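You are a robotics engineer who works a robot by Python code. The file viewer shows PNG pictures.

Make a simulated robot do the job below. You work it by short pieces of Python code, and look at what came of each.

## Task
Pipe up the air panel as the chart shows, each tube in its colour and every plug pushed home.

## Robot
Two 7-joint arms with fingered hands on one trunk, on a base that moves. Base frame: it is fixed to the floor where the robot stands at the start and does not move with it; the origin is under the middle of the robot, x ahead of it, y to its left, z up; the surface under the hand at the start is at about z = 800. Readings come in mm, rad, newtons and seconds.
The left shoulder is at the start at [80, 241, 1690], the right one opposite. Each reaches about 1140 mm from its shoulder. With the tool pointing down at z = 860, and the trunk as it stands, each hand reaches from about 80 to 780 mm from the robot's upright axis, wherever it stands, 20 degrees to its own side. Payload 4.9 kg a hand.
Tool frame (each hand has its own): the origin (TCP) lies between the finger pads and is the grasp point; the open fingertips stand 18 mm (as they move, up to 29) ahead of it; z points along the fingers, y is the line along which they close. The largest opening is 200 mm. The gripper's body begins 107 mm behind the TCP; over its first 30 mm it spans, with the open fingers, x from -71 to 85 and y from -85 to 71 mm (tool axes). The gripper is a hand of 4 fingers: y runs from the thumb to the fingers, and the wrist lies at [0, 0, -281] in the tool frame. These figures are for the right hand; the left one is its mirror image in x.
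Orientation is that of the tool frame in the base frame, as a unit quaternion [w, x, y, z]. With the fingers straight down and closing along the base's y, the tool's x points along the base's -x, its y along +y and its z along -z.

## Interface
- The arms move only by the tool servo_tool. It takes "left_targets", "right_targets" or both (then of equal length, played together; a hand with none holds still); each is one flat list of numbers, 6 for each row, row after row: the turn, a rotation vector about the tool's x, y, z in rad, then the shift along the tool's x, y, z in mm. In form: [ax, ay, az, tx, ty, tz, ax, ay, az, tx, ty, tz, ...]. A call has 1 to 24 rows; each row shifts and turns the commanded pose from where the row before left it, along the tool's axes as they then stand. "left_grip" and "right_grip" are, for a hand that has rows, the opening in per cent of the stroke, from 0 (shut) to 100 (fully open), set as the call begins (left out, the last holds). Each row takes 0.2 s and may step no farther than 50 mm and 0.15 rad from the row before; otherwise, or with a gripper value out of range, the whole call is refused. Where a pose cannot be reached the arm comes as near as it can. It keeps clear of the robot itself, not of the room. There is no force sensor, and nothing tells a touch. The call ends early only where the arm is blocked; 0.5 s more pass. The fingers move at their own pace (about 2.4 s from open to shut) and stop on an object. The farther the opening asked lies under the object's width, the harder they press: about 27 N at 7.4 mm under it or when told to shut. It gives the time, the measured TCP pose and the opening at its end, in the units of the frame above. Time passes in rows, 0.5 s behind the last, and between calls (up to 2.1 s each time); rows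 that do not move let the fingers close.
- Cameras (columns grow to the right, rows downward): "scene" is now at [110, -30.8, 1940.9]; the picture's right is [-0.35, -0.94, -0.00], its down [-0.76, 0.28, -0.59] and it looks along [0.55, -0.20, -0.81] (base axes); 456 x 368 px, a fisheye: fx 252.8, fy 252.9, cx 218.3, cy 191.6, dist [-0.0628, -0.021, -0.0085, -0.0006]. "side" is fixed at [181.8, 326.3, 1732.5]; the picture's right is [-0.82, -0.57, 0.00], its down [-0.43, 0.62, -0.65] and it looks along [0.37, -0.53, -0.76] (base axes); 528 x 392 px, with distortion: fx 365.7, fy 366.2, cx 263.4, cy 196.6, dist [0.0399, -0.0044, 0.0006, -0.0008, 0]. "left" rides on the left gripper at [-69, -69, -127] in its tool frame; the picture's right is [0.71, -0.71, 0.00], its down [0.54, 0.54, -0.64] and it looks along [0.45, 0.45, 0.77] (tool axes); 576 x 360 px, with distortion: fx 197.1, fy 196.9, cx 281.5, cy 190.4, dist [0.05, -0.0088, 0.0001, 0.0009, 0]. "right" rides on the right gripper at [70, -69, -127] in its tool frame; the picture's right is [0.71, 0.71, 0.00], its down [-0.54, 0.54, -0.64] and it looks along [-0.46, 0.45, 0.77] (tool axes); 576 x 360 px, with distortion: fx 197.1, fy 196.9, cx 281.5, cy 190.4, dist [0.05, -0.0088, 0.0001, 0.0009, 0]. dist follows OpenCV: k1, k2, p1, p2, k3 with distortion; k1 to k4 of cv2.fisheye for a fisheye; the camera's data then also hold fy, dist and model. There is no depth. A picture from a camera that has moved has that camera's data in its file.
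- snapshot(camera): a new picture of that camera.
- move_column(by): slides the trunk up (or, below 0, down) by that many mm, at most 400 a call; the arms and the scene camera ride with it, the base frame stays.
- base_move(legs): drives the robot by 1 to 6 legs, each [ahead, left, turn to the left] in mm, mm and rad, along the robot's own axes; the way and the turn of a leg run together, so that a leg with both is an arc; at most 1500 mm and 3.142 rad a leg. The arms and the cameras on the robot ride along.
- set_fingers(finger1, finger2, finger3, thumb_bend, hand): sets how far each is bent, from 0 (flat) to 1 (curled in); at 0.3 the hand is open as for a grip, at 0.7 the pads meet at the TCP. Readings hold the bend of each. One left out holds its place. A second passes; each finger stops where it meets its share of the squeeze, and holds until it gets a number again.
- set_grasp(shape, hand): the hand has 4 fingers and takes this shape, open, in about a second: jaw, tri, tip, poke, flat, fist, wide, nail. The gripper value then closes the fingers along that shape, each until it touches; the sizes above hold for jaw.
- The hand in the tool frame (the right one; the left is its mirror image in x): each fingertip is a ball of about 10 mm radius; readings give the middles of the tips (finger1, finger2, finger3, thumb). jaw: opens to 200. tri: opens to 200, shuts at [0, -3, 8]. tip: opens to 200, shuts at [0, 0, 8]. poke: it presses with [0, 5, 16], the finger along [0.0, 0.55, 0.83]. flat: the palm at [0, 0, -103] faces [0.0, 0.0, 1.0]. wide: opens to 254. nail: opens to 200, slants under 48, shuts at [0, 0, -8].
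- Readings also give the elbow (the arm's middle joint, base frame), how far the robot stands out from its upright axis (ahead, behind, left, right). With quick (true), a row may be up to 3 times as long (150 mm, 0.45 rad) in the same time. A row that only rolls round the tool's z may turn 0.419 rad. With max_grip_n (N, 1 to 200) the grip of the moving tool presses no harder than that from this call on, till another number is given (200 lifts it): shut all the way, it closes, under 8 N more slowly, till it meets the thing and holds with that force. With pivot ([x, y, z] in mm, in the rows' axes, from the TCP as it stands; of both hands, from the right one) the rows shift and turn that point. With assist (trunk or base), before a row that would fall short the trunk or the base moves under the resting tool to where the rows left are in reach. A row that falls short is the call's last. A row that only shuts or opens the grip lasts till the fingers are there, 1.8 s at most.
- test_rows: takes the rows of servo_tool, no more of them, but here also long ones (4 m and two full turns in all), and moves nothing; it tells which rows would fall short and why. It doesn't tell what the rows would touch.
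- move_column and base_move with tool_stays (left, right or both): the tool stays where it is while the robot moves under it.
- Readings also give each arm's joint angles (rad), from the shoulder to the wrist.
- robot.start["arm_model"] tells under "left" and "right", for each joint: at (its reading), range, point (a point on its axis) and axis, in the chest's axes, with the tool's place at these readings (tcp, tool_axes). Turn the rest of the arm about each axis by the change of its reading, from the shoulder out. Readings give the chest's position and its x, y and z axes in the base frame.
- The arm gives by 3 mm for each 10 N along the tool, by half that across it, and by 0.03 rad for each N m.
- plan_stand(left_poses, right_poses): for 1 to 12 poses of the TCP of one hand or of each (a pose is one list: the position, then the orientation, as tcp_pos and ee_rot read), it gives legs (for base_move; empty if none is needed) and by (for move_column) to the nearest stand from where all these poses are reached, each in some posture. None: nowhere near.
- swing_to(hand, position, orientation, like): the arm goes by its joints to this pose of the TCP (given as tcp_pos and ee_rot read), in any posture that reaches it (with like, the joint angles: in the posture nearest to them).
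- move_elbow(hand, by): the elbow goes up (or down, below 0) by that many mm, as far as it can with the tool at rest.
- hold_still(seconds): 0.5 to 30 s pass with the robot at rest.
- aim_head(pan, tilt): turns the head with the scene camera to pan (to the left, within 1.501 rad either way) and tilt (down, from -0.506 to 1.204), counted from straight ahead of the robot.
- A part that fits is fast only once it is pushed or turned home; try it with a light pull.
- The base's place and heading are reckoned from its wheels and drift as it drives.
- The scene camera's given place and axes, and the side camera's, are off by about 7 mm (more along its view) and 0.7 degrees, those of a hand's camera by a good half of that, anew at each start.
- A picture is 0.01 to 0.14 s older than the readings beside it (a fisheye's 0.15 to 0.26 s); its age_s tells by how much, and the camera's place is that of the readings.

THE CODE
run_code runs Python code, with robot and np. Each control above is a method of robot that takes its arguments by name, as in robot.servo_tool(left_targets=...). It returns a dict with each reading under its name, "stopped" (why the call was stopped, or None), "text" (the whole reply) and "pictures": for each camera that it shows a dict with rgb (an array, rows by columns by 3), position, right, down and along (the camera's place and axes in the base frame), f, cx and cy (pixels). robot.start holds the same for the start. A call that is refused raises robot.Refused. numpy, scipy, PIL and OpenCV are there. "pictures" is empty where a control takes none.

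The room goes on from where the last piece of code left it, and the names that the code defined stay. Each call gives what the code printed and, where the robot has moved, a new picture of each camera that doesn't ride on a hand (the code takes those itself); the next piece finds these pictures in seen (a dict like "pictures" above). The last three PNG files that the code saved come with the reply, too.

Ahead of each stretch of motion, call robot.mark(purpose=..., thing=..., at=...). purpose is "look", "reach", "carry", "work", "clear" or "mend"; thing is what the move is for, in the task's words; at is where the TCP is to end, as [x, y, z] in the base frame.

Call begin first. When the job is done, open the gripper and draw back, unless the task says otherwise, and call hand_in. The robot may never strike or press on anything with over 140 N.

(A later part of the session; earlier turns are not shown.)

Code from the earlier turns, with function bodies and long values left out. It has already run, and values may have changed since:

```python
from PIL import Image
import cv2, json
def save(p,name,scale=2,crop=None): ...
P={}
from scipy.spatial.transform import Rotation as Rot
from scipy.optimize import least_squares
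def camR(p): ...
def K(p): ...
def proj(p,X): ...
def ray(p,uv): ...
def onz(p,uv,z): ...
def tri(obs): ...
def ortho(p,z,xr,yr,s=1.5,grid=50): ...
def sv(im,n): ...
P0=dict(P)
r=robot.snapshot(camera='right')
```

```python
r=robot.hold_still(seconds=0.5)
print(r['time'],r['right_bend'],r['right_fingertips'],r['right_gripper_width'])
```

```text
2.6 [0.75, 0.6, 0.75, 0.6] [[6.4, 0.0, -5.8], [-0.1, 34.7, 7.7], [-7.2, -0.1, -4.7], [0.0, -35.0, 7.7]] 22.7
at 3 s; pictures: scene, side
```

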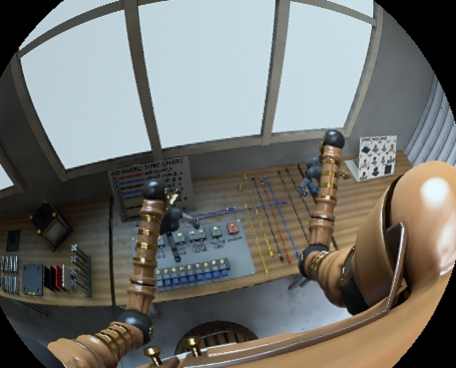

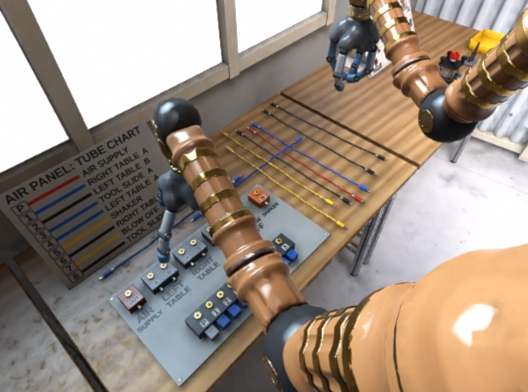

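```python
r=robot.hold_still(seconds=1.6)
print(r['time'],r['right_bend'],r['right_fingertips'],r['right_gripper_width'])
for c in ['right','side']:
    P[c]=robot.snapshot(camera=c)['pictures'][c]
save(P['right'],'r.png',2);save(P['side'],'s.png',7,crop=(290,0,420,120))
```

```text
4.2 [0.75, 0.6, 0.75, 0.6] [[7.0, 0.5, -5.6], [-0.1, 34.7, 7.7], [-6.2, -0.2, -5.6], [0.0, -35.0, 7.7]] 22.9
at 4 s; pictures: scene, side, r.png, s.png
```

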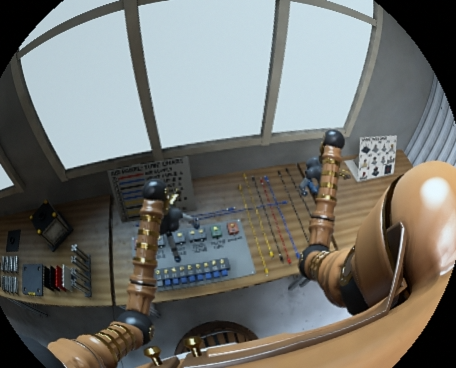

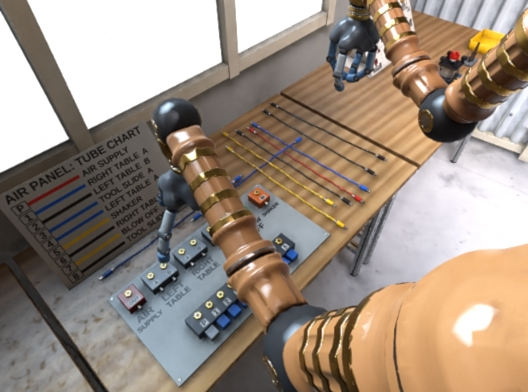

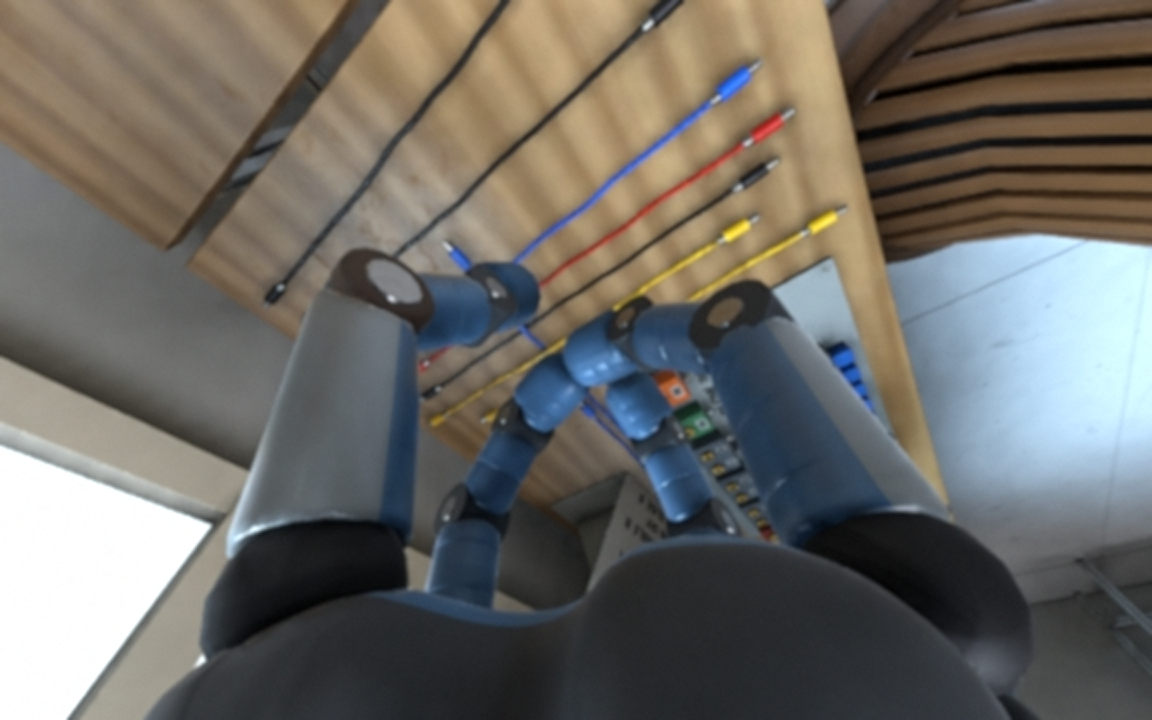

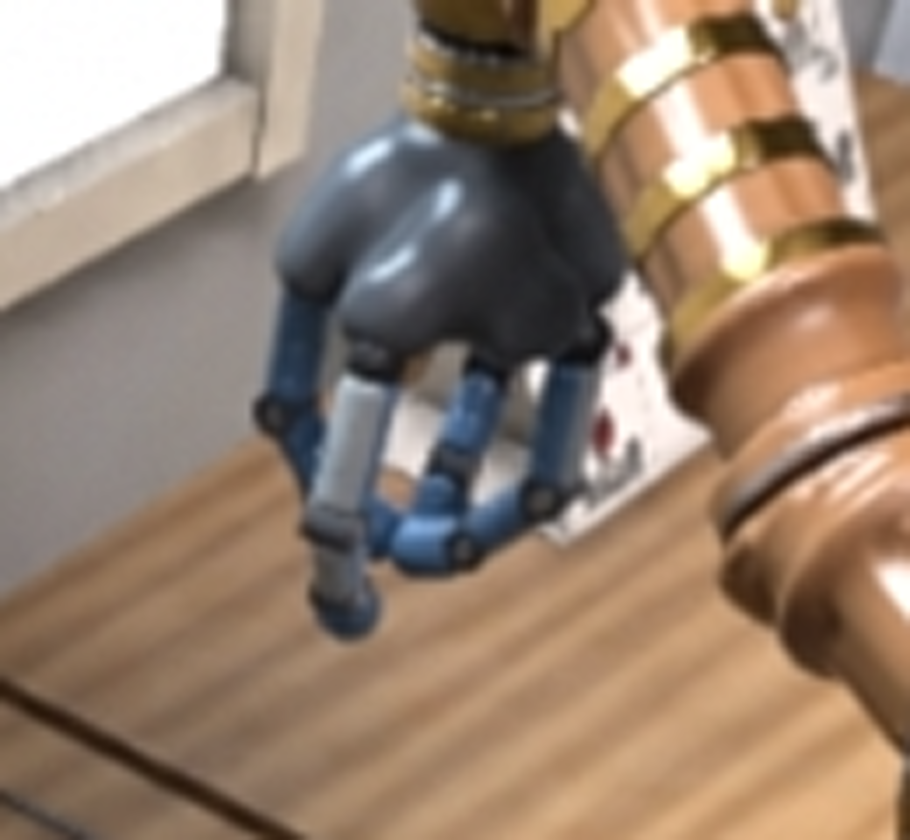

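```python
def Rq(q): return Rot.from_quat([q[1],q[2],q[3],q[0]]).as_matrix()
def qR(R):
    q=Rot.from_matrix(R).as_quat(); return [q[3],q[0],q[1],q[2]]
S=r
def toolcam(p,S,h):
    R=Rq(S[h+'_ee_rot']);t=np.array(S[h+'_tcp_pos'])
    q=dict(p); q['position']=R.T@(p['position']-t)
    for k in ['right','down','along']: q[k]=R.T@p[k]
    return q
tc=toolcam(P['right'],S,'right'); print({k:np.round(tc[k],3) for k in ['position','right','down','along']})
def onplane(p,uv,n,d):
    r_=ray(p,uv); n=np.array(n,float); return p['position']+r_*(d-n@p['position'])/(n@r_)
def px(u,v,s=2,o=(0,0)): return np.array([(u+0.5)/s-0.5+o[0],(v+0.5)/s-0.5+o[1]])
for nm,uv in [('f1 pip',(727,316)),('f1 dip',(627,320)),('f1 pip .67',(748,296)),('f1 dip .67',(653,286)),('f3 pip',(452,505)),('f3 dip',(506,415))]:
    print(nm,onplane(tc,px(*uv),[0,1,0],-11).round(1))
for nm,uv in [('th pip',(393,281)),('th dip',(497,288)),('f2 pip',(720,512)),('f2 dip',(672,422))]:
    print(nm,onplane(tc,px(*uv),[1,0,0],11).round(1))
for nm,uv in [('f1 pip open',(1143,281)),('f1 dip open',(1086,162))]:
    print(nm,onplane(tc,px(*uv,2.5),[0,1,0],-11).round(1))
for t in S['right_fingertips']: print(proj(tc,t)*2)
```

```text
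{'position': array([  70.4  ,  -69.044, -128.138]), 'right': array([ 0.708,  0.706, -0.002]), 'down': array([-0.543,  0.542, -0.641]), 'along': array([-0.452,  0.455,  0.767])}
f1 pip [ 64. -11. -51.]
f1 dip [ 39.9 -11.  -24.2]
f1 pip .67 [ 69.6 -11.  -49.3]
f1 dip .67 [ 51.  -11.  -17.6]
f3 pip [-41.4 -11.  -50.6]
f3 dip [-17.3 -11.  -24.2]
th pip [ 11.  -67.5 -38.8]
th dip [ 11.  -41.1  -4.9]
f2 pip [ 11.   84.1 -34.4]
f2 dip [11.  64.1  4.5]
f1 pip open [ 95.1 -11.  -59.2]
f1 dip open [107. -11. -24.]
[573.3151438  364.37362191]
[612.84509571 396.80243599]
[548.70626297 381.66193289]
[495.13620465 301.51302493]
at 4 s; pictures: none, as the robot has not moved
```

```python
import time
CAL=[('right',S,P['right'])]
r=robot.set_grasp(shape='poke',hand='right')
print(r['time'],r['right_bend'],r['right_fingertips'],r['right_gripper_width'])
for c in ['right','side']:
    P[c]=robot.snapshot(camera=c)['pictures'][c]
save(P['right'],'r.png',2);save(P['side'],'s.png',7,crop=(290,0,420,120))
```

```text
5.8 [0.75, 0.76, 0.75, 0.82] [[33.1, 0.4, -35.0], [0.1, 29.0, -35.4], [-32.2, -0.2, -36.5], [0.1, 7.1, 4.2]] 0.0
at 6 s; pictures: scene, side, r.png, s.png
```

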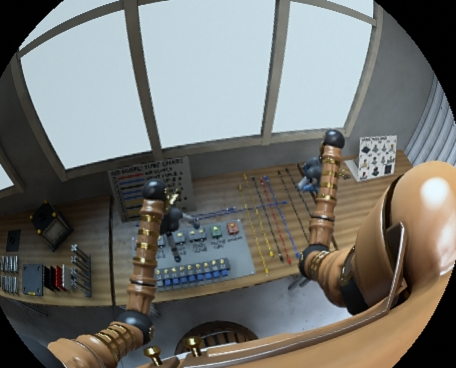

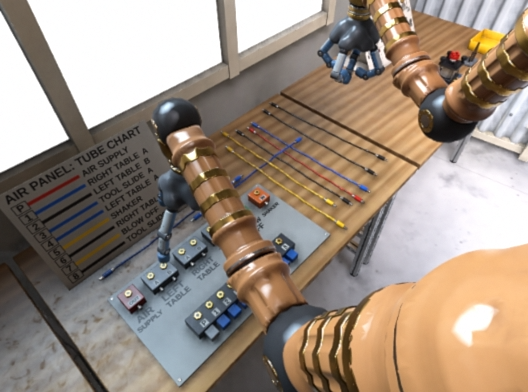

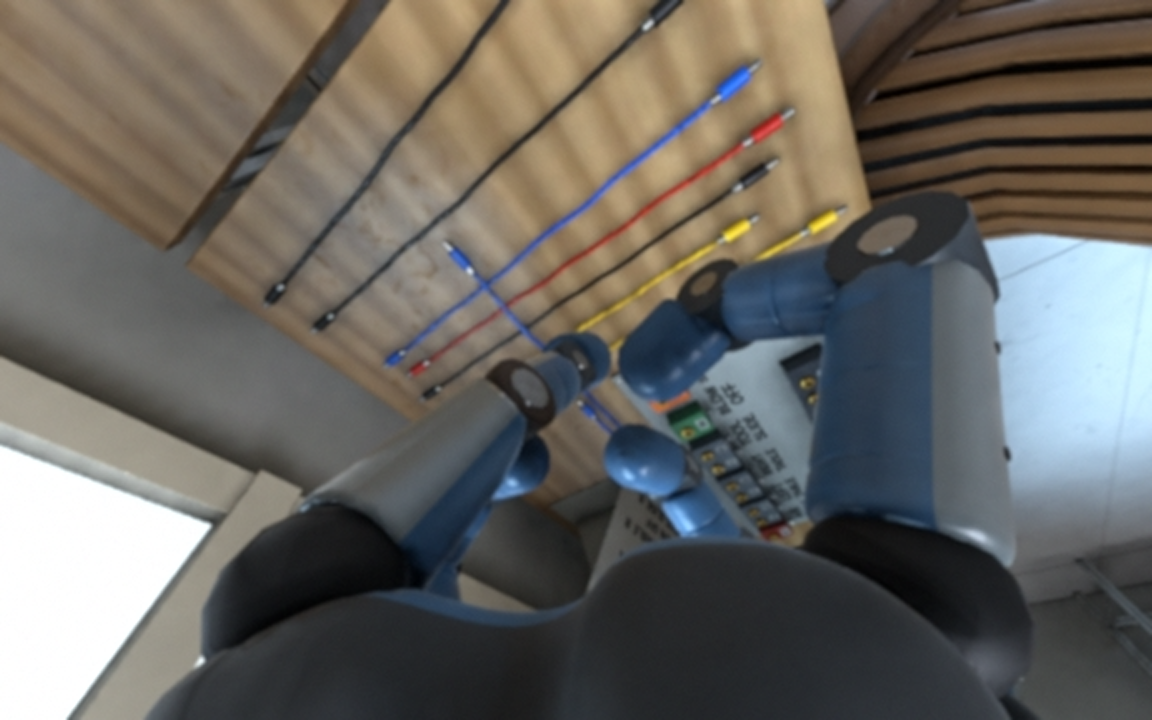

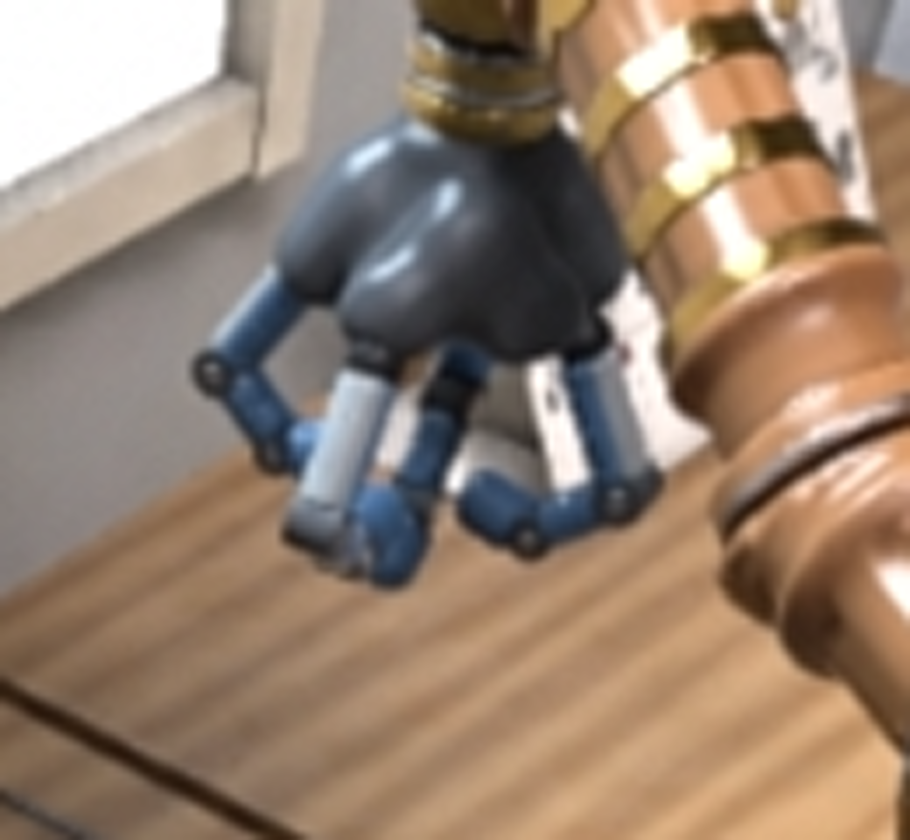

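```python
CAL.append(('right',r,P['right']))
r=robot.set_fingers(finger3=1.0,finger2=0.62,thumb_bend=0.62,hand='right')
print(r['time'],r['right_bend'],r['right_fingertips'],r['right_gripper_width'])
r=robot.hold_still(seconds=1.0)
print(r['time'],r['right_bend'],r['right_fingertips'],r['right_gripper_width'])
for c in ['right','side']:
    P[c]=robot.snapshot(camera=c)['pictures'][c]
CAL.append(('right',r,P['right']))
save(P['right'],'r.png',2);save(P['side'],'s.png',7,crop=(290,0,420,120))
```

```text
7.1 [0.75, 0.8, 0.8, 0.31] [[34.3, 0.4, -38.6], [0.6, 12.6, -29.3], [-13.9, 0.3, -29.2], [-0.4, -42.5, 18.7]] 64.0
8.1 [0.75, 0.78, 0.78, 0.62] [[34.3, 0.4, -38.6], [3.8, 8.7, -19.6], [-9.0, -1.6, -20.3], [-0.2, -34.4, 11.2]] 54.4
at 8 s; pictures: scene, side, r.png, s.png
```

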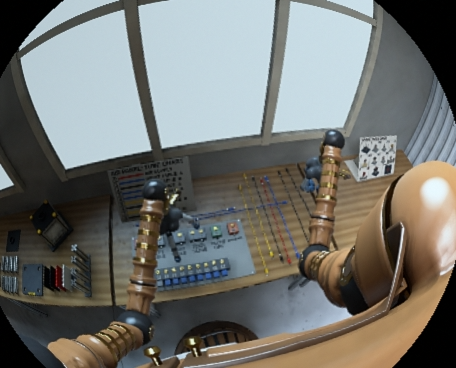

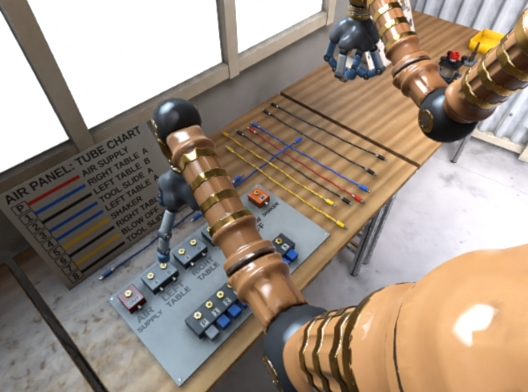

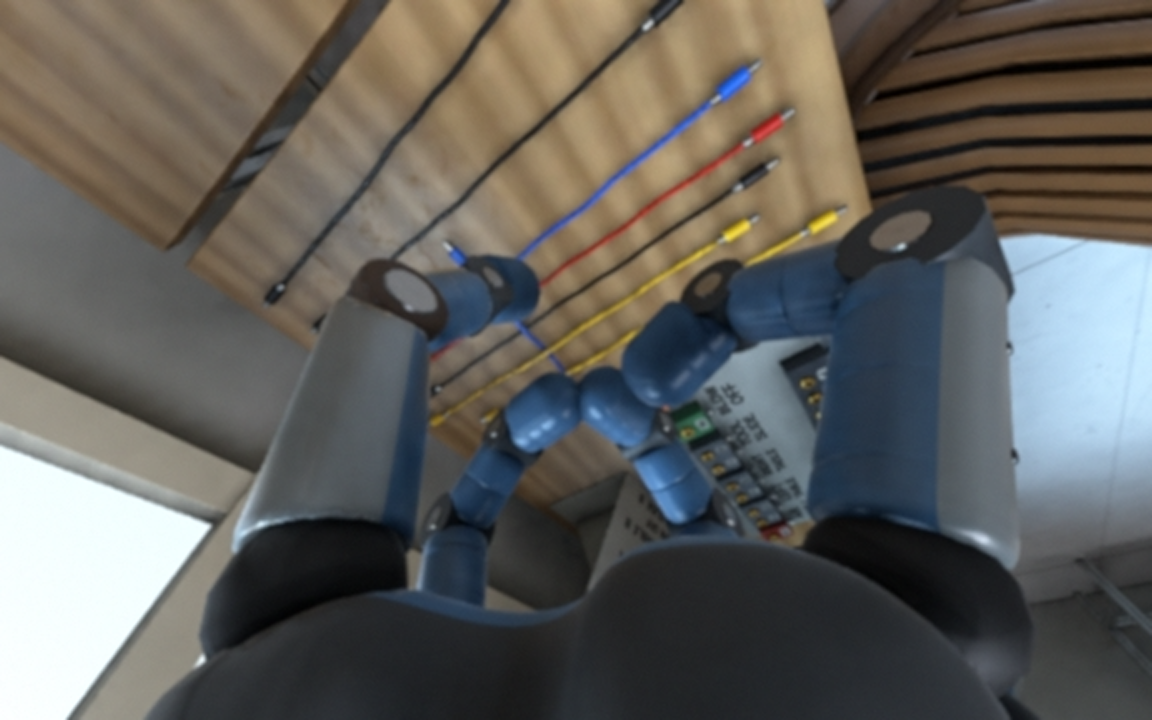

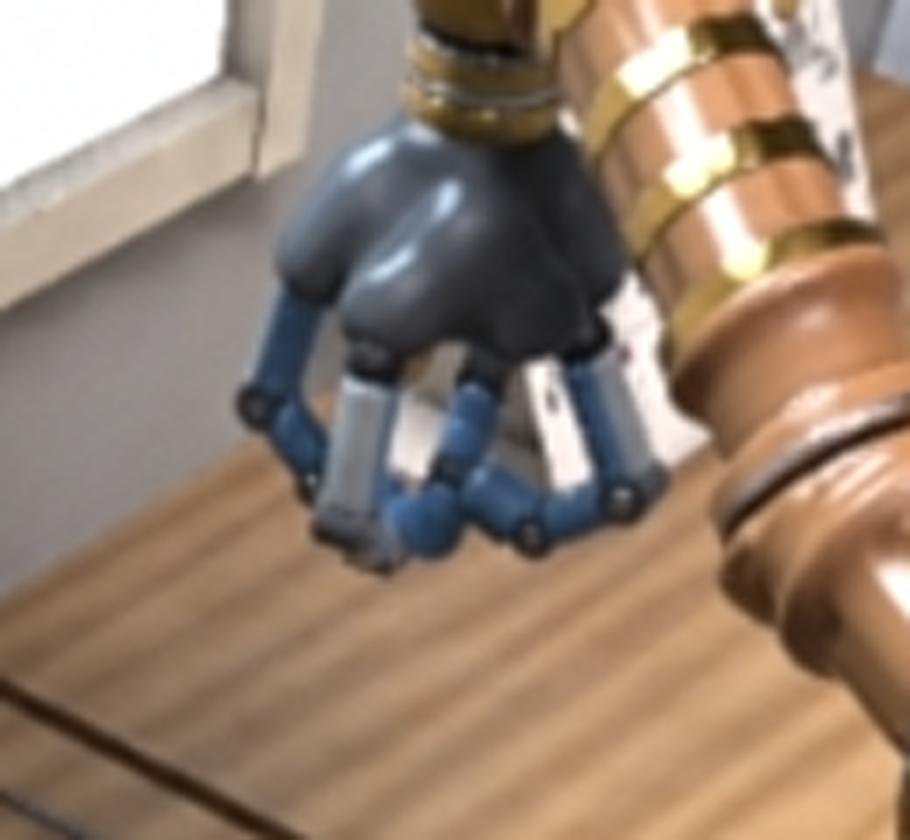

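```python
def fs(r,h='right'): print(r['time'],r[h+'_bend'],r[h+'_fingertips'],r[h+'_gripper_width'],r['stopped'])
r=robot.set_fingers(finger2=0.62,hand='right'); fs(r)
r=robot.set_fingers(finger3=1.0,hand='right'); fs(r)
for c in ['right','side']:
    P[c]=robot.snapshot(camera=c)['pictures'][c]
save(P['right'],'r.png',2);save(P['side'],'s.png',7,crop=(290,0,420,120))
```

```text
9.4 [0.75, 0.71, 0.91, 0.63] [[34.3, 0.4, -38.6], [0.9, 17.0, -3.4], [12.9, 0.1, -39.6], [0.1, -26.5, 6.4]] 47.5 None
10.3 [0.75, 0.63, 1.0, 0.63] [[34.3, 0.4, -38.6], [0.2, 27.8, 6.9], [24.7, -0.4, -57.7], [0.1, -26.5, 6.4]] 47.7 None
at 10 s; pictures: scene, side, r.png, s.png
```

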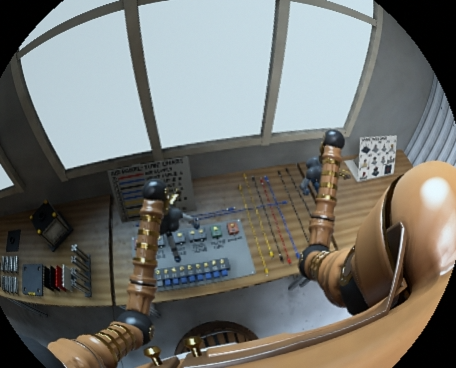

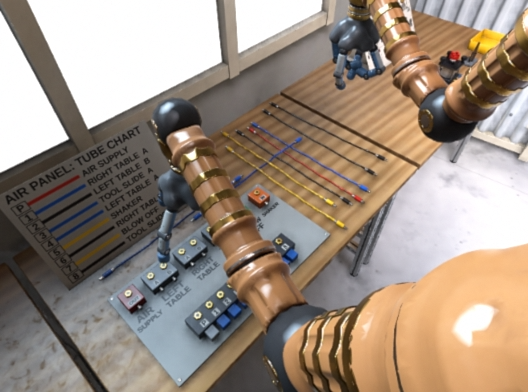

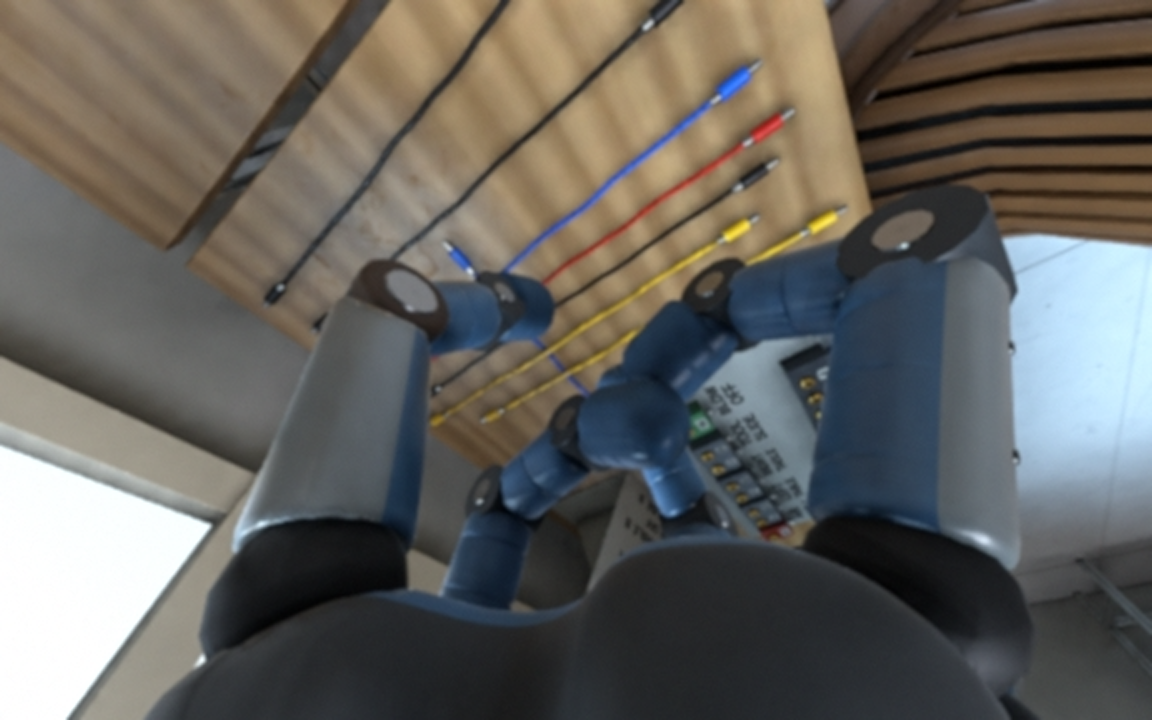

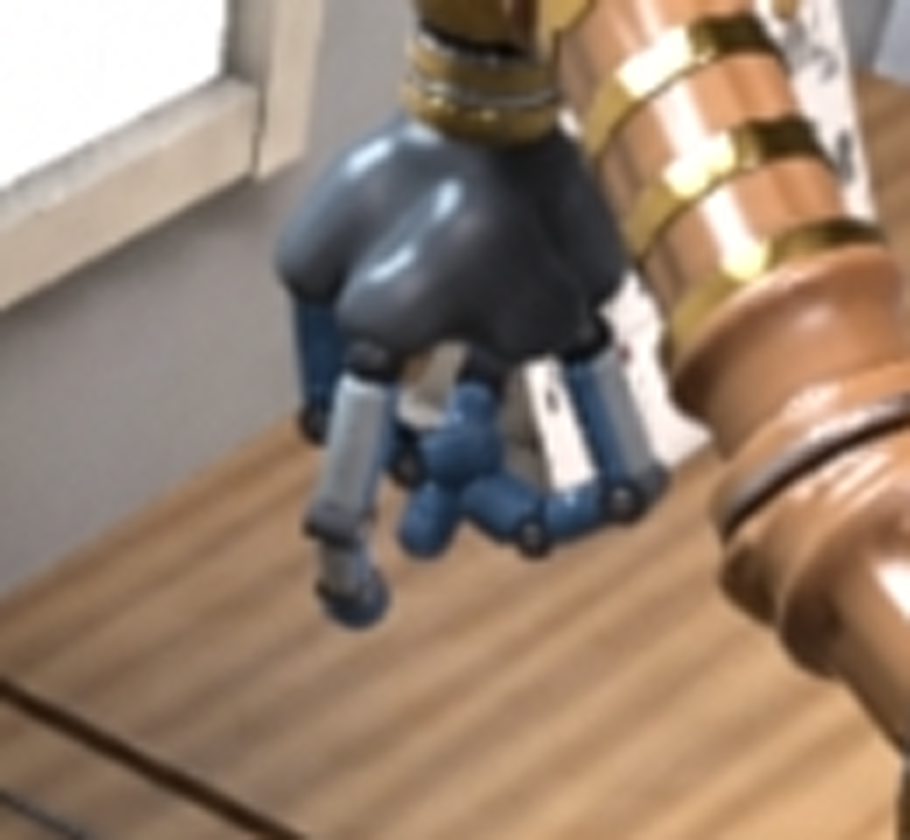

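```python
CAL.append(('right',r,P['right'])); S=r
AM=robot.start['arm_model']
def fk(h,q,full=False):
    m=AM[h]; R=np.eye(3); t=np.zeros(3); pts=[]
    for i in range(7):
        p=np.array(m['point'][i]);a=np.array(m['axis'][i]);a=a/np.linalg.norm(a)
        pts.append(R@p+t)
        Ri=Rot.from_rotvec(a*(q[i]-m['at'][i])).as_matrix()
        t=R@(p-Ri@p)+t; R=R@Ri
    tp=R@np.array(m['tcp'])+t; TR=R@np.array(m['tool_axes']).T
    return (tp,TR,pts) if full else (tp,TR)
def chest(S): return np.array(S['chest position']),np.array(S['chest axes']).T
for h in ['left','right']:
    tp,TR=fk(h,S[h+'_joint angles']);c,C=chest(S);print(C@tp+c,S[h+'_tcp_pos'],(C@TR).round(3))
ims=[]
for h,s_,p in [('right',robot.start,P0['right'])]+CAL:
    tc=toolcam(p,s_,h); im=cv2.resize(p['rgb'],None,fx=4,fy=4,interpolation=cv2.INTER_CUBIC)
    for t in s_[h+'_fingertips']:
        uv=(proj(tc,t)+0.5)*4-0.5; d=(np.array(t)-tc['position'])@tc['along']
        cv2.circle(im,tuple(int(x) for x in uv),int(4*197*10/d),(255,0,0),1)
    ims.append(im)
sv(np.vstack([np.hstack([ims[1][450:1050,850:1500],ims[2][450:1050,850:1500]]),np.hstack([ims[3][450:1050,850:1500],ims[4][450:1050,850:1500]])]),'a.png')
sv(cv2.resize(ims[0],None,fx=.6,fy=.6),'b.png')
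```

```text
[ 585.34613194   -1.79613029 1060.84953557] [588.6, -2.9, 1059.5] [[-1.     0.001  0.001]
 [ 0.001  1.     0.   ]
 [-0.001  0.    -1.   ]]
[ 529.55679274 -611.52027558 1138.75159337] [533.1, -613.1, 1136.4] [[-1.     0.001  0.002]
 [ 0.001  1.    -0.001]
 [-0.002 -0.001 -1.   ]]
at 10 s; pictures: a.png, b.png
```

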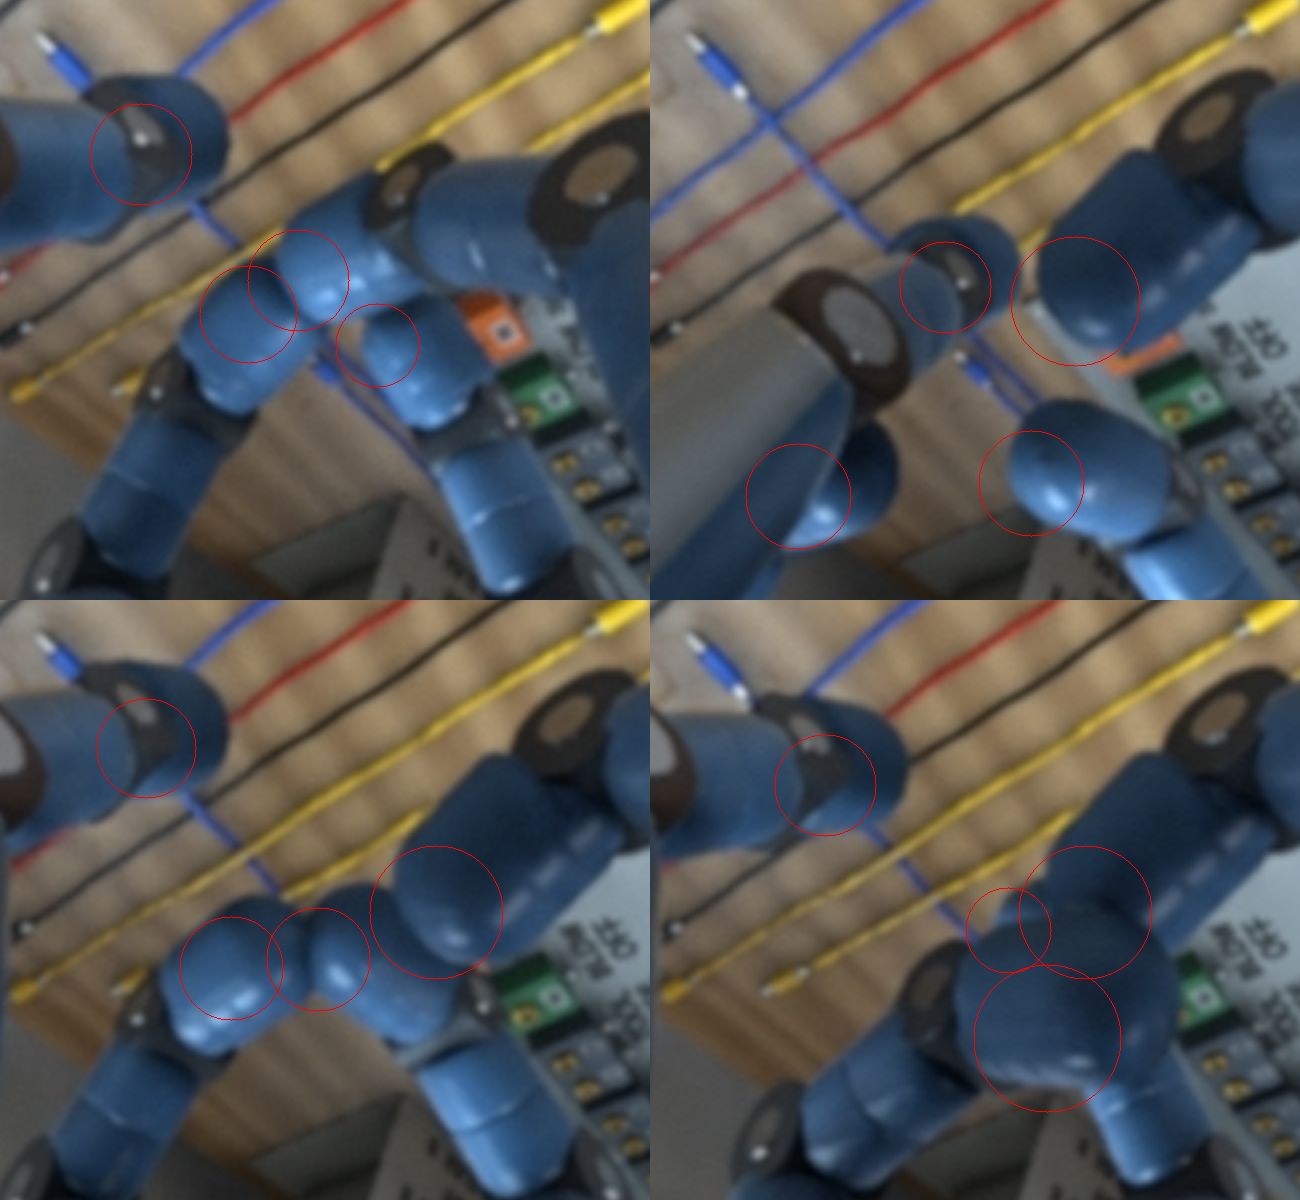

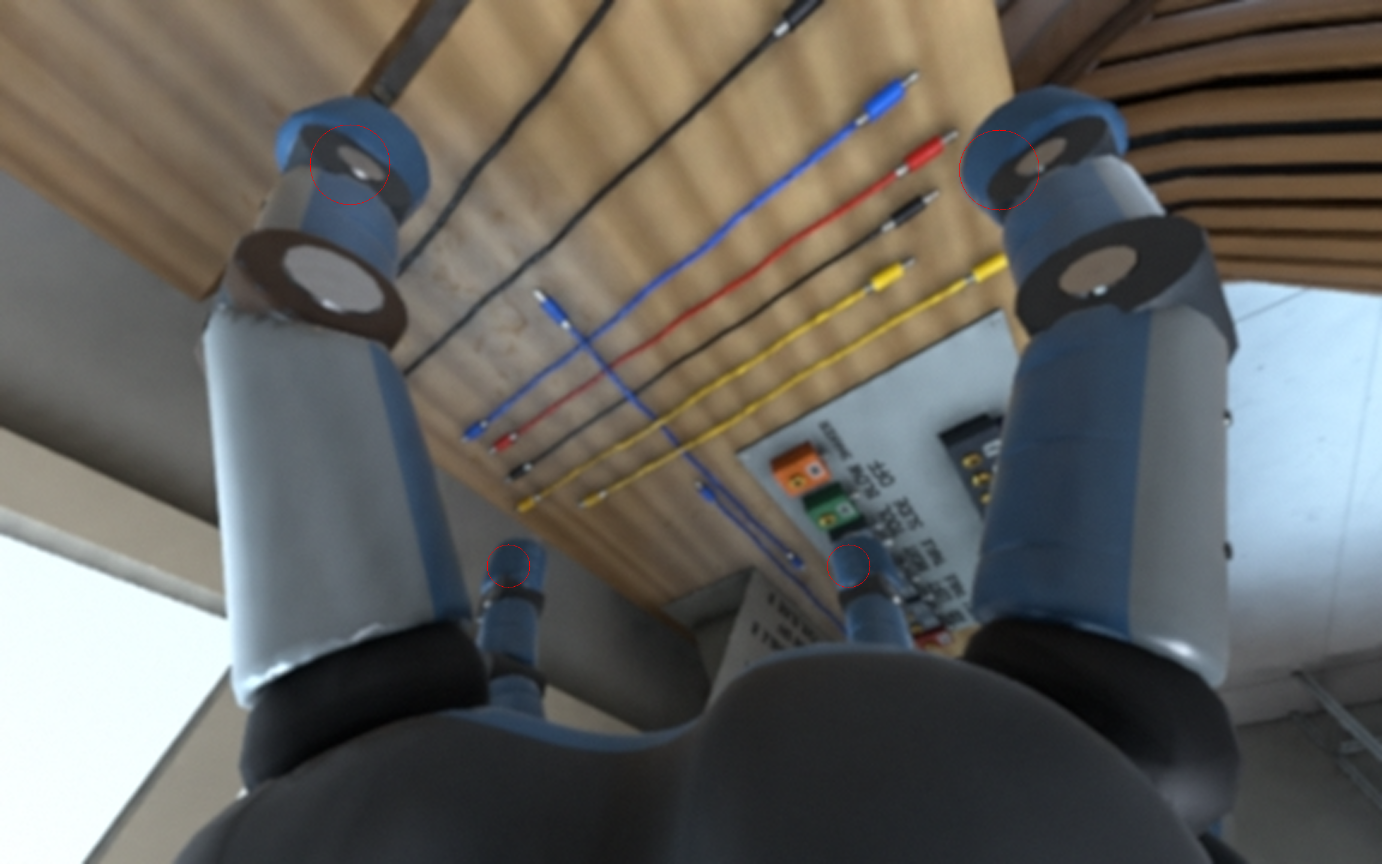

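```python
# pixel picks from the enlarged start pictures
L=lambda u,v:px(u,v,2.5); SD=lambda u,v:px(u,v,3)
pk={'P':((654,413),(593,946)),'1':((690,390),(627,914)),'2':((729,365),(661,883)),
    'SUP':((394,299),(385,880)),'LA':((456,238),(451,828)),'LB':((499,195),(490,797)),'RA':((570,119),(544,754)),'RB':((626,60),(580,727)),
    'scrFL':((613,501),(539,1139)),'scrFR':((1313,88),(976,702)),'plugL':((228,154),(302,836))}
for k,(a,b) in pk.items():
    X,e=tri([(P0['left'],L(*a)),(P0['side'],SD(*b))]);print(k,X.round(1),e)
pk={'SH':((830,499),(770,578)),'8':((1014,482),(836,722)),'blue_near':((952,79),(1107,573)),'red_near':((993,141),(1092,607)),'blue_far':((485,458),(755,370)),'cross':((561,306),(905,415))}
for k,(a,b) in pk.items():
    X,e=tri([(P0['right'],L(*a)),(P0['side'],SD(*b))]);print(k,X.round(1),e)
save(P0['left'],'a.png',6,crop=(140,0,400,200))
save(P0['right'],'b.png',7,crop=(190,20,420,230))
```

```text
P [530.2 112.4 841.8] [array([-0.3,  0. ]), array([ 0.2, -0. ])]
1 [524.6  75.5 843.1] [array([-0.3,  0. ]), array([ 0.2, -0. ])]
2 [518.6  38.2 844.2] [array([ 0.1, -0. ]), array([-0.,  0.])]
SUP [716.9 169.5 841.8] [array([-0.8, -0.1]), array([0.4, 0.1])]
LA [705.9 102.5 843. ] [array([-1.1, -0.2]), array([0.6, 0.1])]
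LB [698.8  60.8 844.9] [array([-1.1, -0.2]), array([0.5, 0.1])]
RA [ 6.895e+02 -3.000e-01  8.463e+02] [array([-0.9, -0.1]), array([0.4, 0. ])]
RB [682.4 -41.4 846.9] [array([-0.4, -0. ]), array([ 0.2, -0. ])]
scrFL [476.3 242.2 807.8] [array([-0.,  0.]), array([ 0.1, -0. ])]
scrFR [ 392.4 -305.2  811.1] [array([ 2.3, -1. ]), array([-0.4,  0.6])]
plugL [832.3 176.5 807.6] [array([-2.1, -0.6]), array([0.8, 0.4])]
SH [ 642.  -304.   838.9] [array([-1. ,  1.3]), array([1.1, 0.9])]
8 [ 481.7 -187.8  843.1] [array([-1. ,  0.9]), array([1. , 0.6])]
blue_near [ 355.3 -549.4  807.9] [array([-0.8,  1.1]), array([0.5, 0.1])]
red_near [ 349.3 -494.   807.3] [array([-0.2,  0.2]), array([0.1, 0. ])]
blue_far [ 892.3 -614.7  809.7] [array([-0.2,  0.2]), array([0.1, 0.1])]
cross [ 683.1 -654.6  805.9] [array([-0.1,  0.1]), array([0., 0.])]
at 10 s; pictures: a.png, b.png
```

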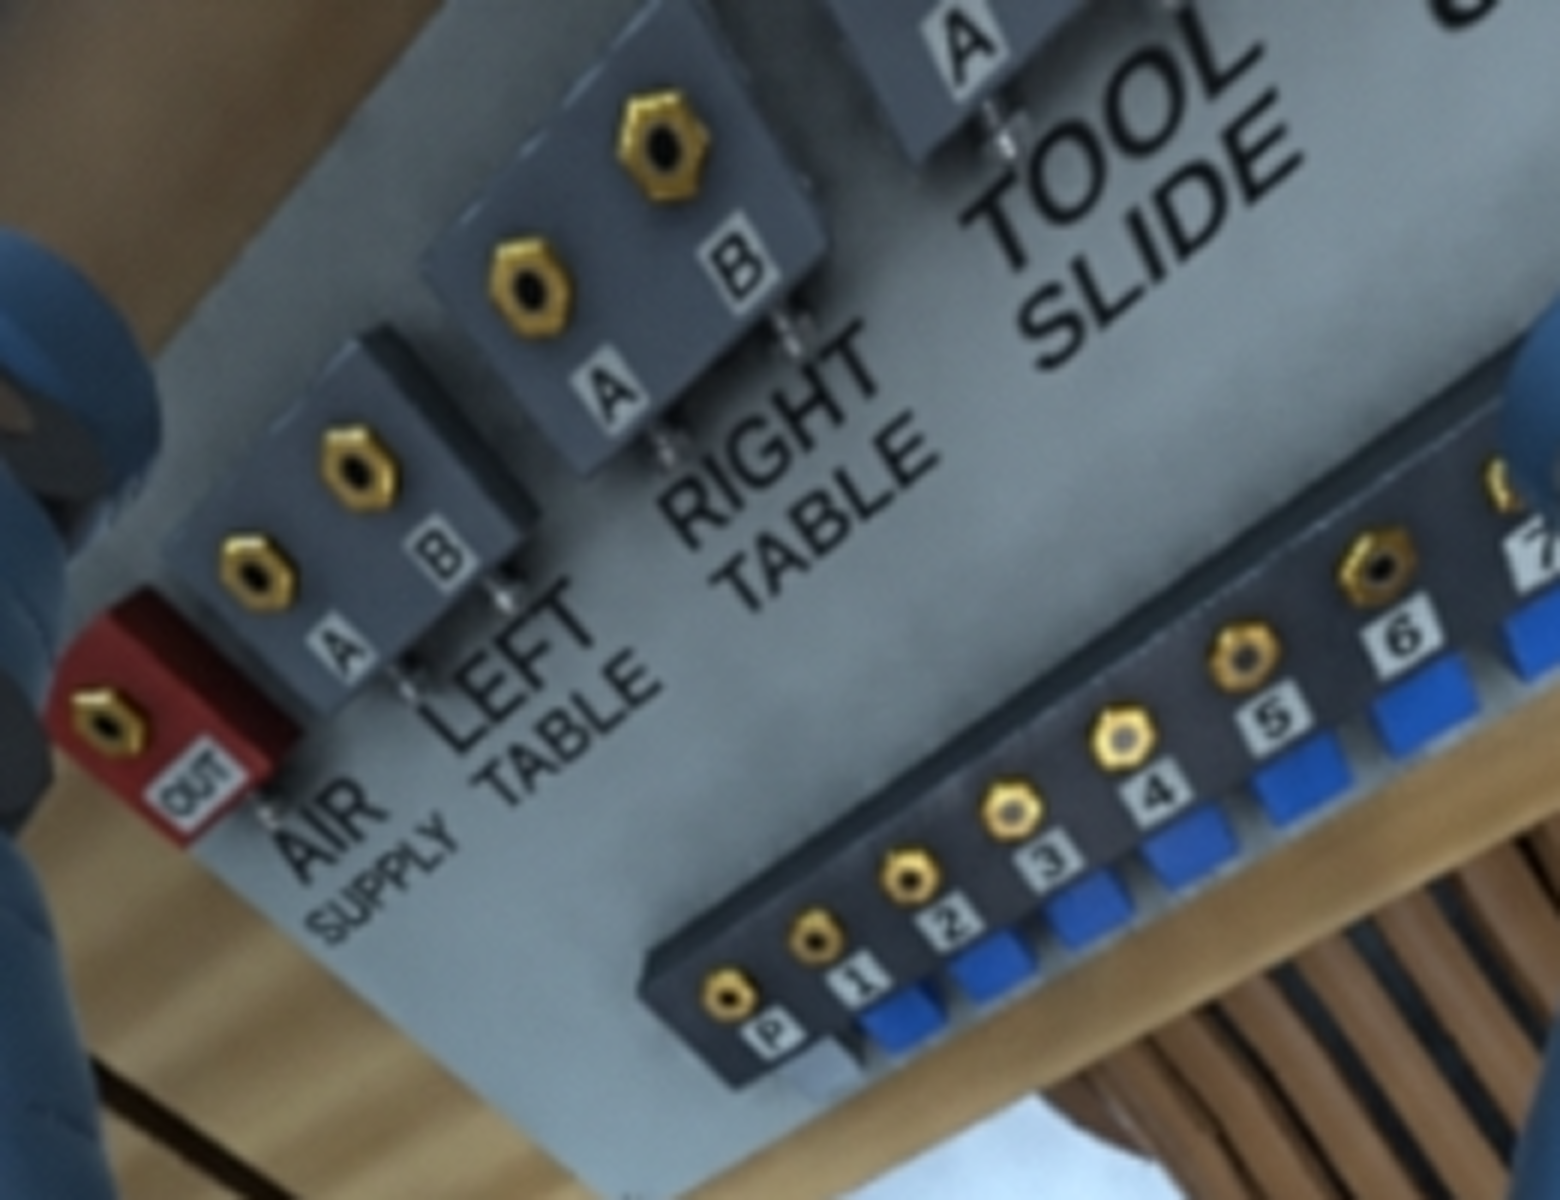

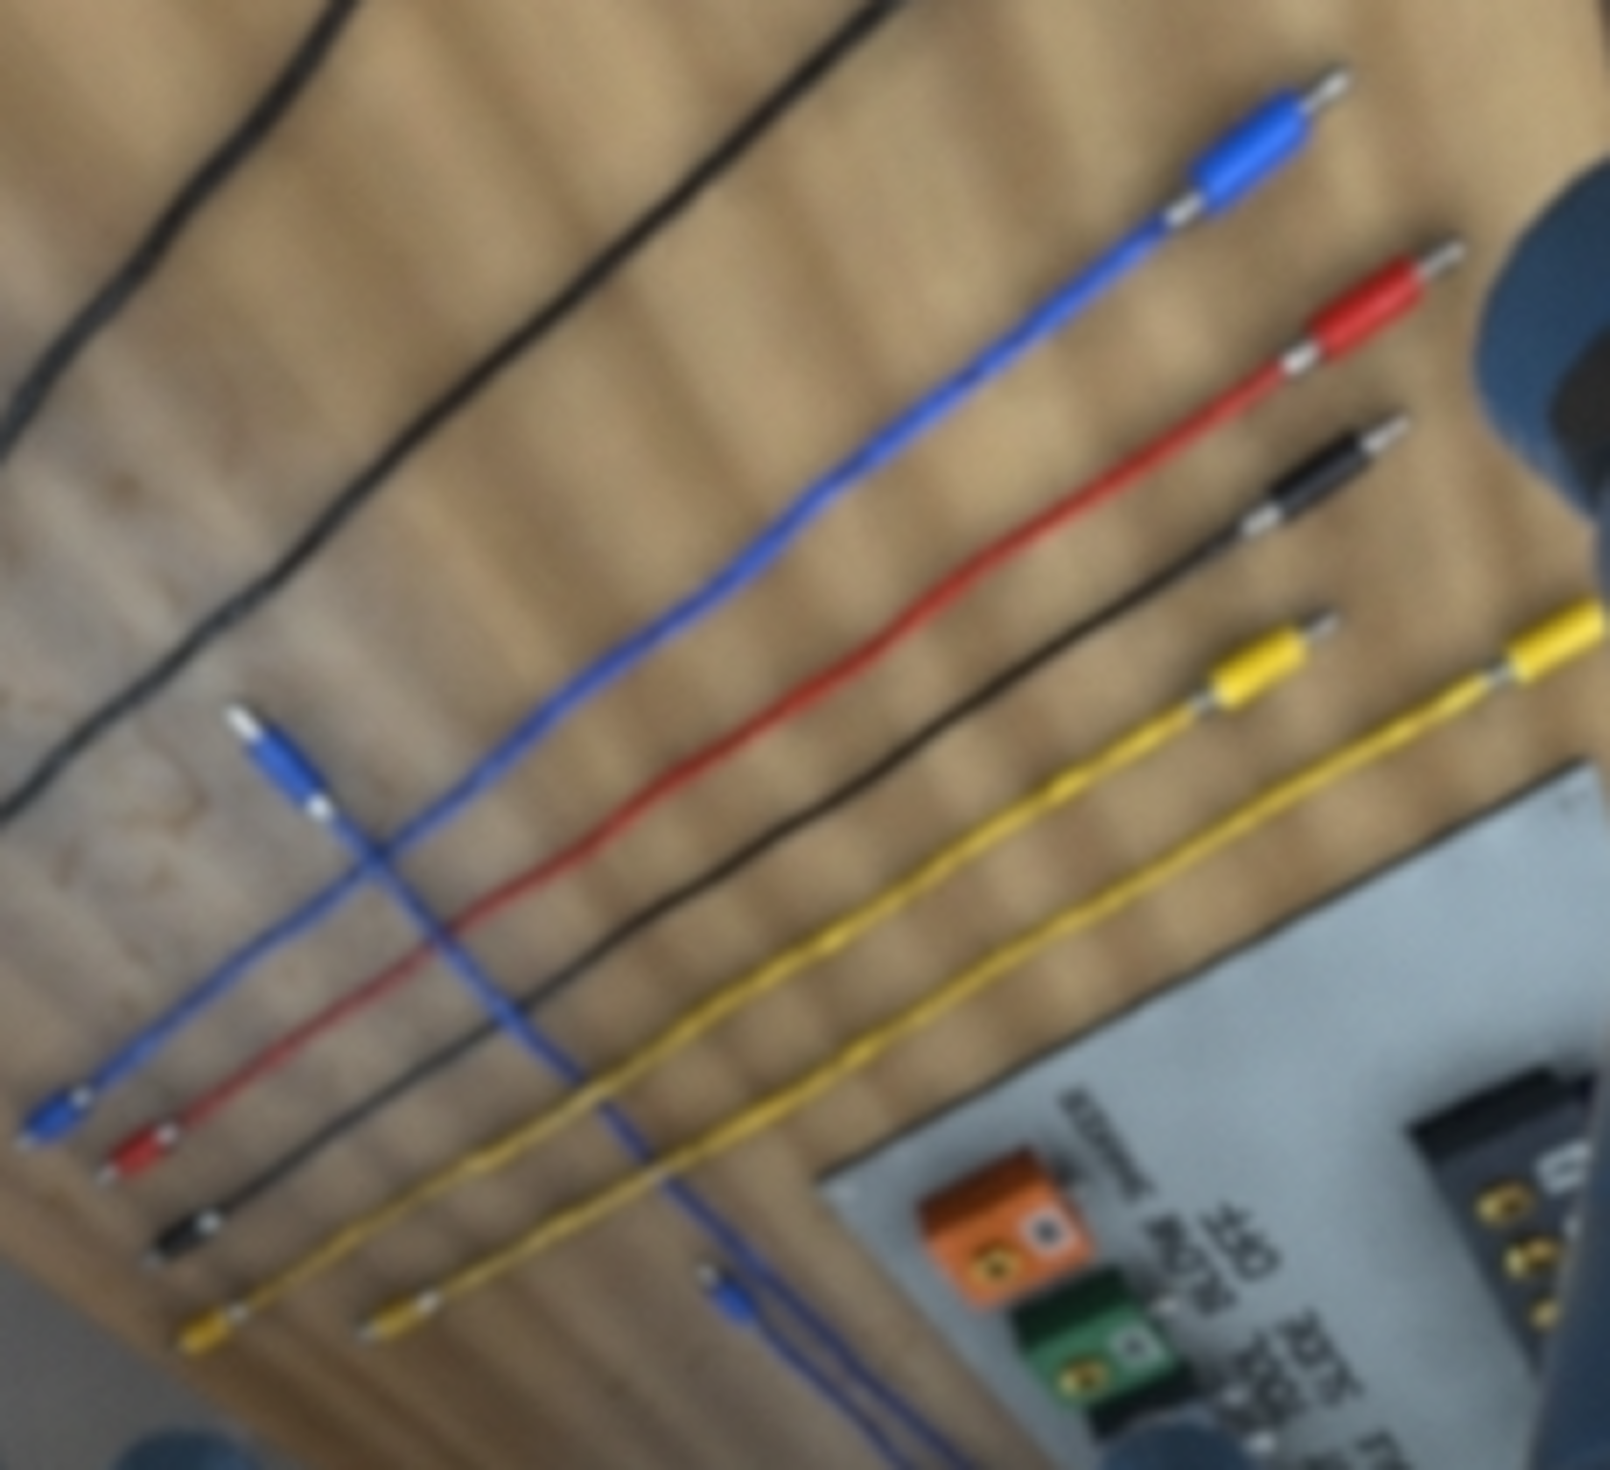

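```python
D=np.radians; DN=np.array([0,0,-1.])
def hv(a): return np.array([np.cos(D(a)),np.sin(D(a)),0])
def Rpick(psi,th=45,h='right'):
    a=hv(psi);z=np.cos(D(th))*DN+np.sin(D(th))*a;x=-np.sin(D(th))*DN+np.cos(D(th))*a
    if h=='left': x=-x
    return np.stack([x,np.cross(z,x),z],1)
def Rins(phi,th=45,h='right'):
    a=hv(phi);z=np.cos(D(th))*a+np.sin(D(th))*DN;x=-np.sin(D(th))*a+np.cos(D(th))*DN
    if h=='left': x=-x
    return np.stack([x,np.cross(z,x),z],1)
def ik(h,pos,R,c,q0=None,n=6,seed=0):
    rg=np.array(AM[h]['range']);lo,hi=rg[:,0]+0.03,rg[:,1]-0.03; rng=np.random.default_rng(seed); out=[]
    mid=(lo+hi)/2;hw=(hi-lo)/2
    for k in range(n):
        s=np.clip(q0,lo+1e-3,hi-1e-3) if (q0 is not None and k==0) else lo+(hi-lo)*(0.15+0.7*rng.random(7))
        def f(q):
            tp,TR=fk(h,q); return np.r_[(tp+c-pos),300*Rot.from_matrix(R.T@TR).as_rotvec(),1.0*((q-mid)/hw)**3]
        s=least_squares(f,s,bounds=(lo,hi),max_nfev=40)
        e=np.linalg.norm(s.fun[:6])
        if e<1.5:
            pts=fk(h,s.x,True)[2]; out.append((np.min(np.minimum(s.x-rg[:,0],rg[:,1]-s.x)),s.x.round(2),(pts[3]+c).round(0)))
    return sorted(out,key=lambda o:-o[0])
t0=time.time()
for cz in [1690,1540]:
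  c=np.array([6.8,-3.9,cz]);print('chest z',cz)
  for nm,pos,R in [('y1 near',(372,-370,812),Rpick(171)),('blk3 near',(392,-730,812),Rpick(171)),('y2 far',(940,-510,812),Rpick(-9)),('blk3 far',(895,-800,812),Rpick(-9)),
                 ('drag -90',(450,-450,812),Rpick(-100)),('drag -130',(450,-450,812),Rpick(-135)),
                 ('ins5',(500,-75,860),Rins(-9)),('insP',(530,112,860),Rins(-9)),('insP30',(530,112,860),Rins(30)),('insSUP',(717,170,860),Rins(20)),('insSH',(642,-304,860),Rins(-9)),('insSH80',(642,-304,860),Rins(80))]:
    o=ik('right',np.array(pos),R,c,n=5); print(nm,[(round(a,2),b.tolist(),e.tolist()) for a,b,e in o[:1]],len(o))
print(time.time()-t0)
```

```text
chest z 1690
y1 near [(np.float64(0.5), [-0.08, 0.7, 1.96, 0.53, -1.71, -1.38, -1.94], [361.0, -257.0, 1340.0])] 2
blk3 near [] 0
y2 far [] 0
blk3 far [] 0
drag -90 [(np.float64(0.53), [-0.94, 0.56, 2.04, 1.02, 1.38, 0.76, 0.28], [242.0, -86.0, 1301.0])] 4
drag -130 [(np.float64(0.48), [-0.29, 0.57, 1.47, 0.52, 1.48, 1.22, 0.76], [330.0, -211.0, 1318.0])] 4
ins5 [(np.float64(0.86), [-0.06, -0.29, -0.43, 1.45, -0.91, -0.68, -0.4], [-12.0, -231.0, 1252.0])] 5
insP [(np.float64(0.96), [-0.59, 0.13, -0.5, 1.07, -0.8, -1.05, 0.04], [150.0, -174.0, 1252.0])] 4
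insP30 [(np.float64(1.06), [-0.43, -0.09, -0.28, 1.3, -0.33, -0.46, -1.15], [78.0, -232.0, 1242.0])] 5
insSUP [(np.float64(0.54), [-0.52, 0.46, -0.34, 0.57, -0.61, -0.38, -0.54], [279.0, -113.0, 1309.0])] 4
insSH [(np.float64(1.04), [-0.03, -0.11, 0.1, 1.32, -0.14, -0.43, -1.37], [75.0, -247.0, 1242.0])] 4
insSH80 [(np.float64(0.28), [0.42, 0.59, 0.14, 0.32, -2.46, 1.3, -0.67], [338.0, -364.0, 1344.0])] 3
chest z 1540
y1 near [(np.float64(0.35), [-0.42, 1.02, 2.21, 1.29, -1.77, -1.38, -2.34], [432.0, -123.0, 1287.0])] 3
blk3 near [] 0
y2 far [] 0
blk3 far [] 0
drag -90 [(np.float64(0.54), [1.13, -0.19, -0.91, 1.57, 2.2, 1.46, 0.05], [87.0, -174.0, 1097.0])] 4
drag -130 [(np.float64(0.71), [-0.79, 0.72, 1.86, 1.29, 1.55, 1.29, 0.28], [312.0, -66.0, 1198.0])] 4
ins5 [(np.float64(0.62), [0.41, -0.54, -0.65, 1.9, -0.69, -0.76, -1.03], [-92.0, -140.0, 1139.0])] 4
insP [(np.float64(0.71), [-0.31, 0.02, -0.7, 1.57, -0.73, -1.3, -0.31], [112.0, -205.0, 1094.0])] 4
insP30 [(np.float64(0.8), [0.35, -0.31, -0.83, 1.76, -0.15, -0.77, -1.67], [-8.0, -177.0, 1106.0])] 2
insSUP [(np.float64(1.16), [-0.01, 0.37, -0.94, 1.26, -0.21, -0.85, -0.81], [265.0, -208.0, 1132.0])] 3
insSH [(np.float64(0.78), [0.94, -0.27, -0.65, 1.78, -0.02, -0.79, -1.78], [50.0, -156.0, 1101.0])] 2
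insSH80 [(np.float64(0.43), [0.94, 0.37, -0.73, 1.19, -2.11, 1.57, -0.13], [218.0, -381.0, 1136.0])] 4
20.455509424209595
at 10 s; pictures: none, as the robot has not moved
```

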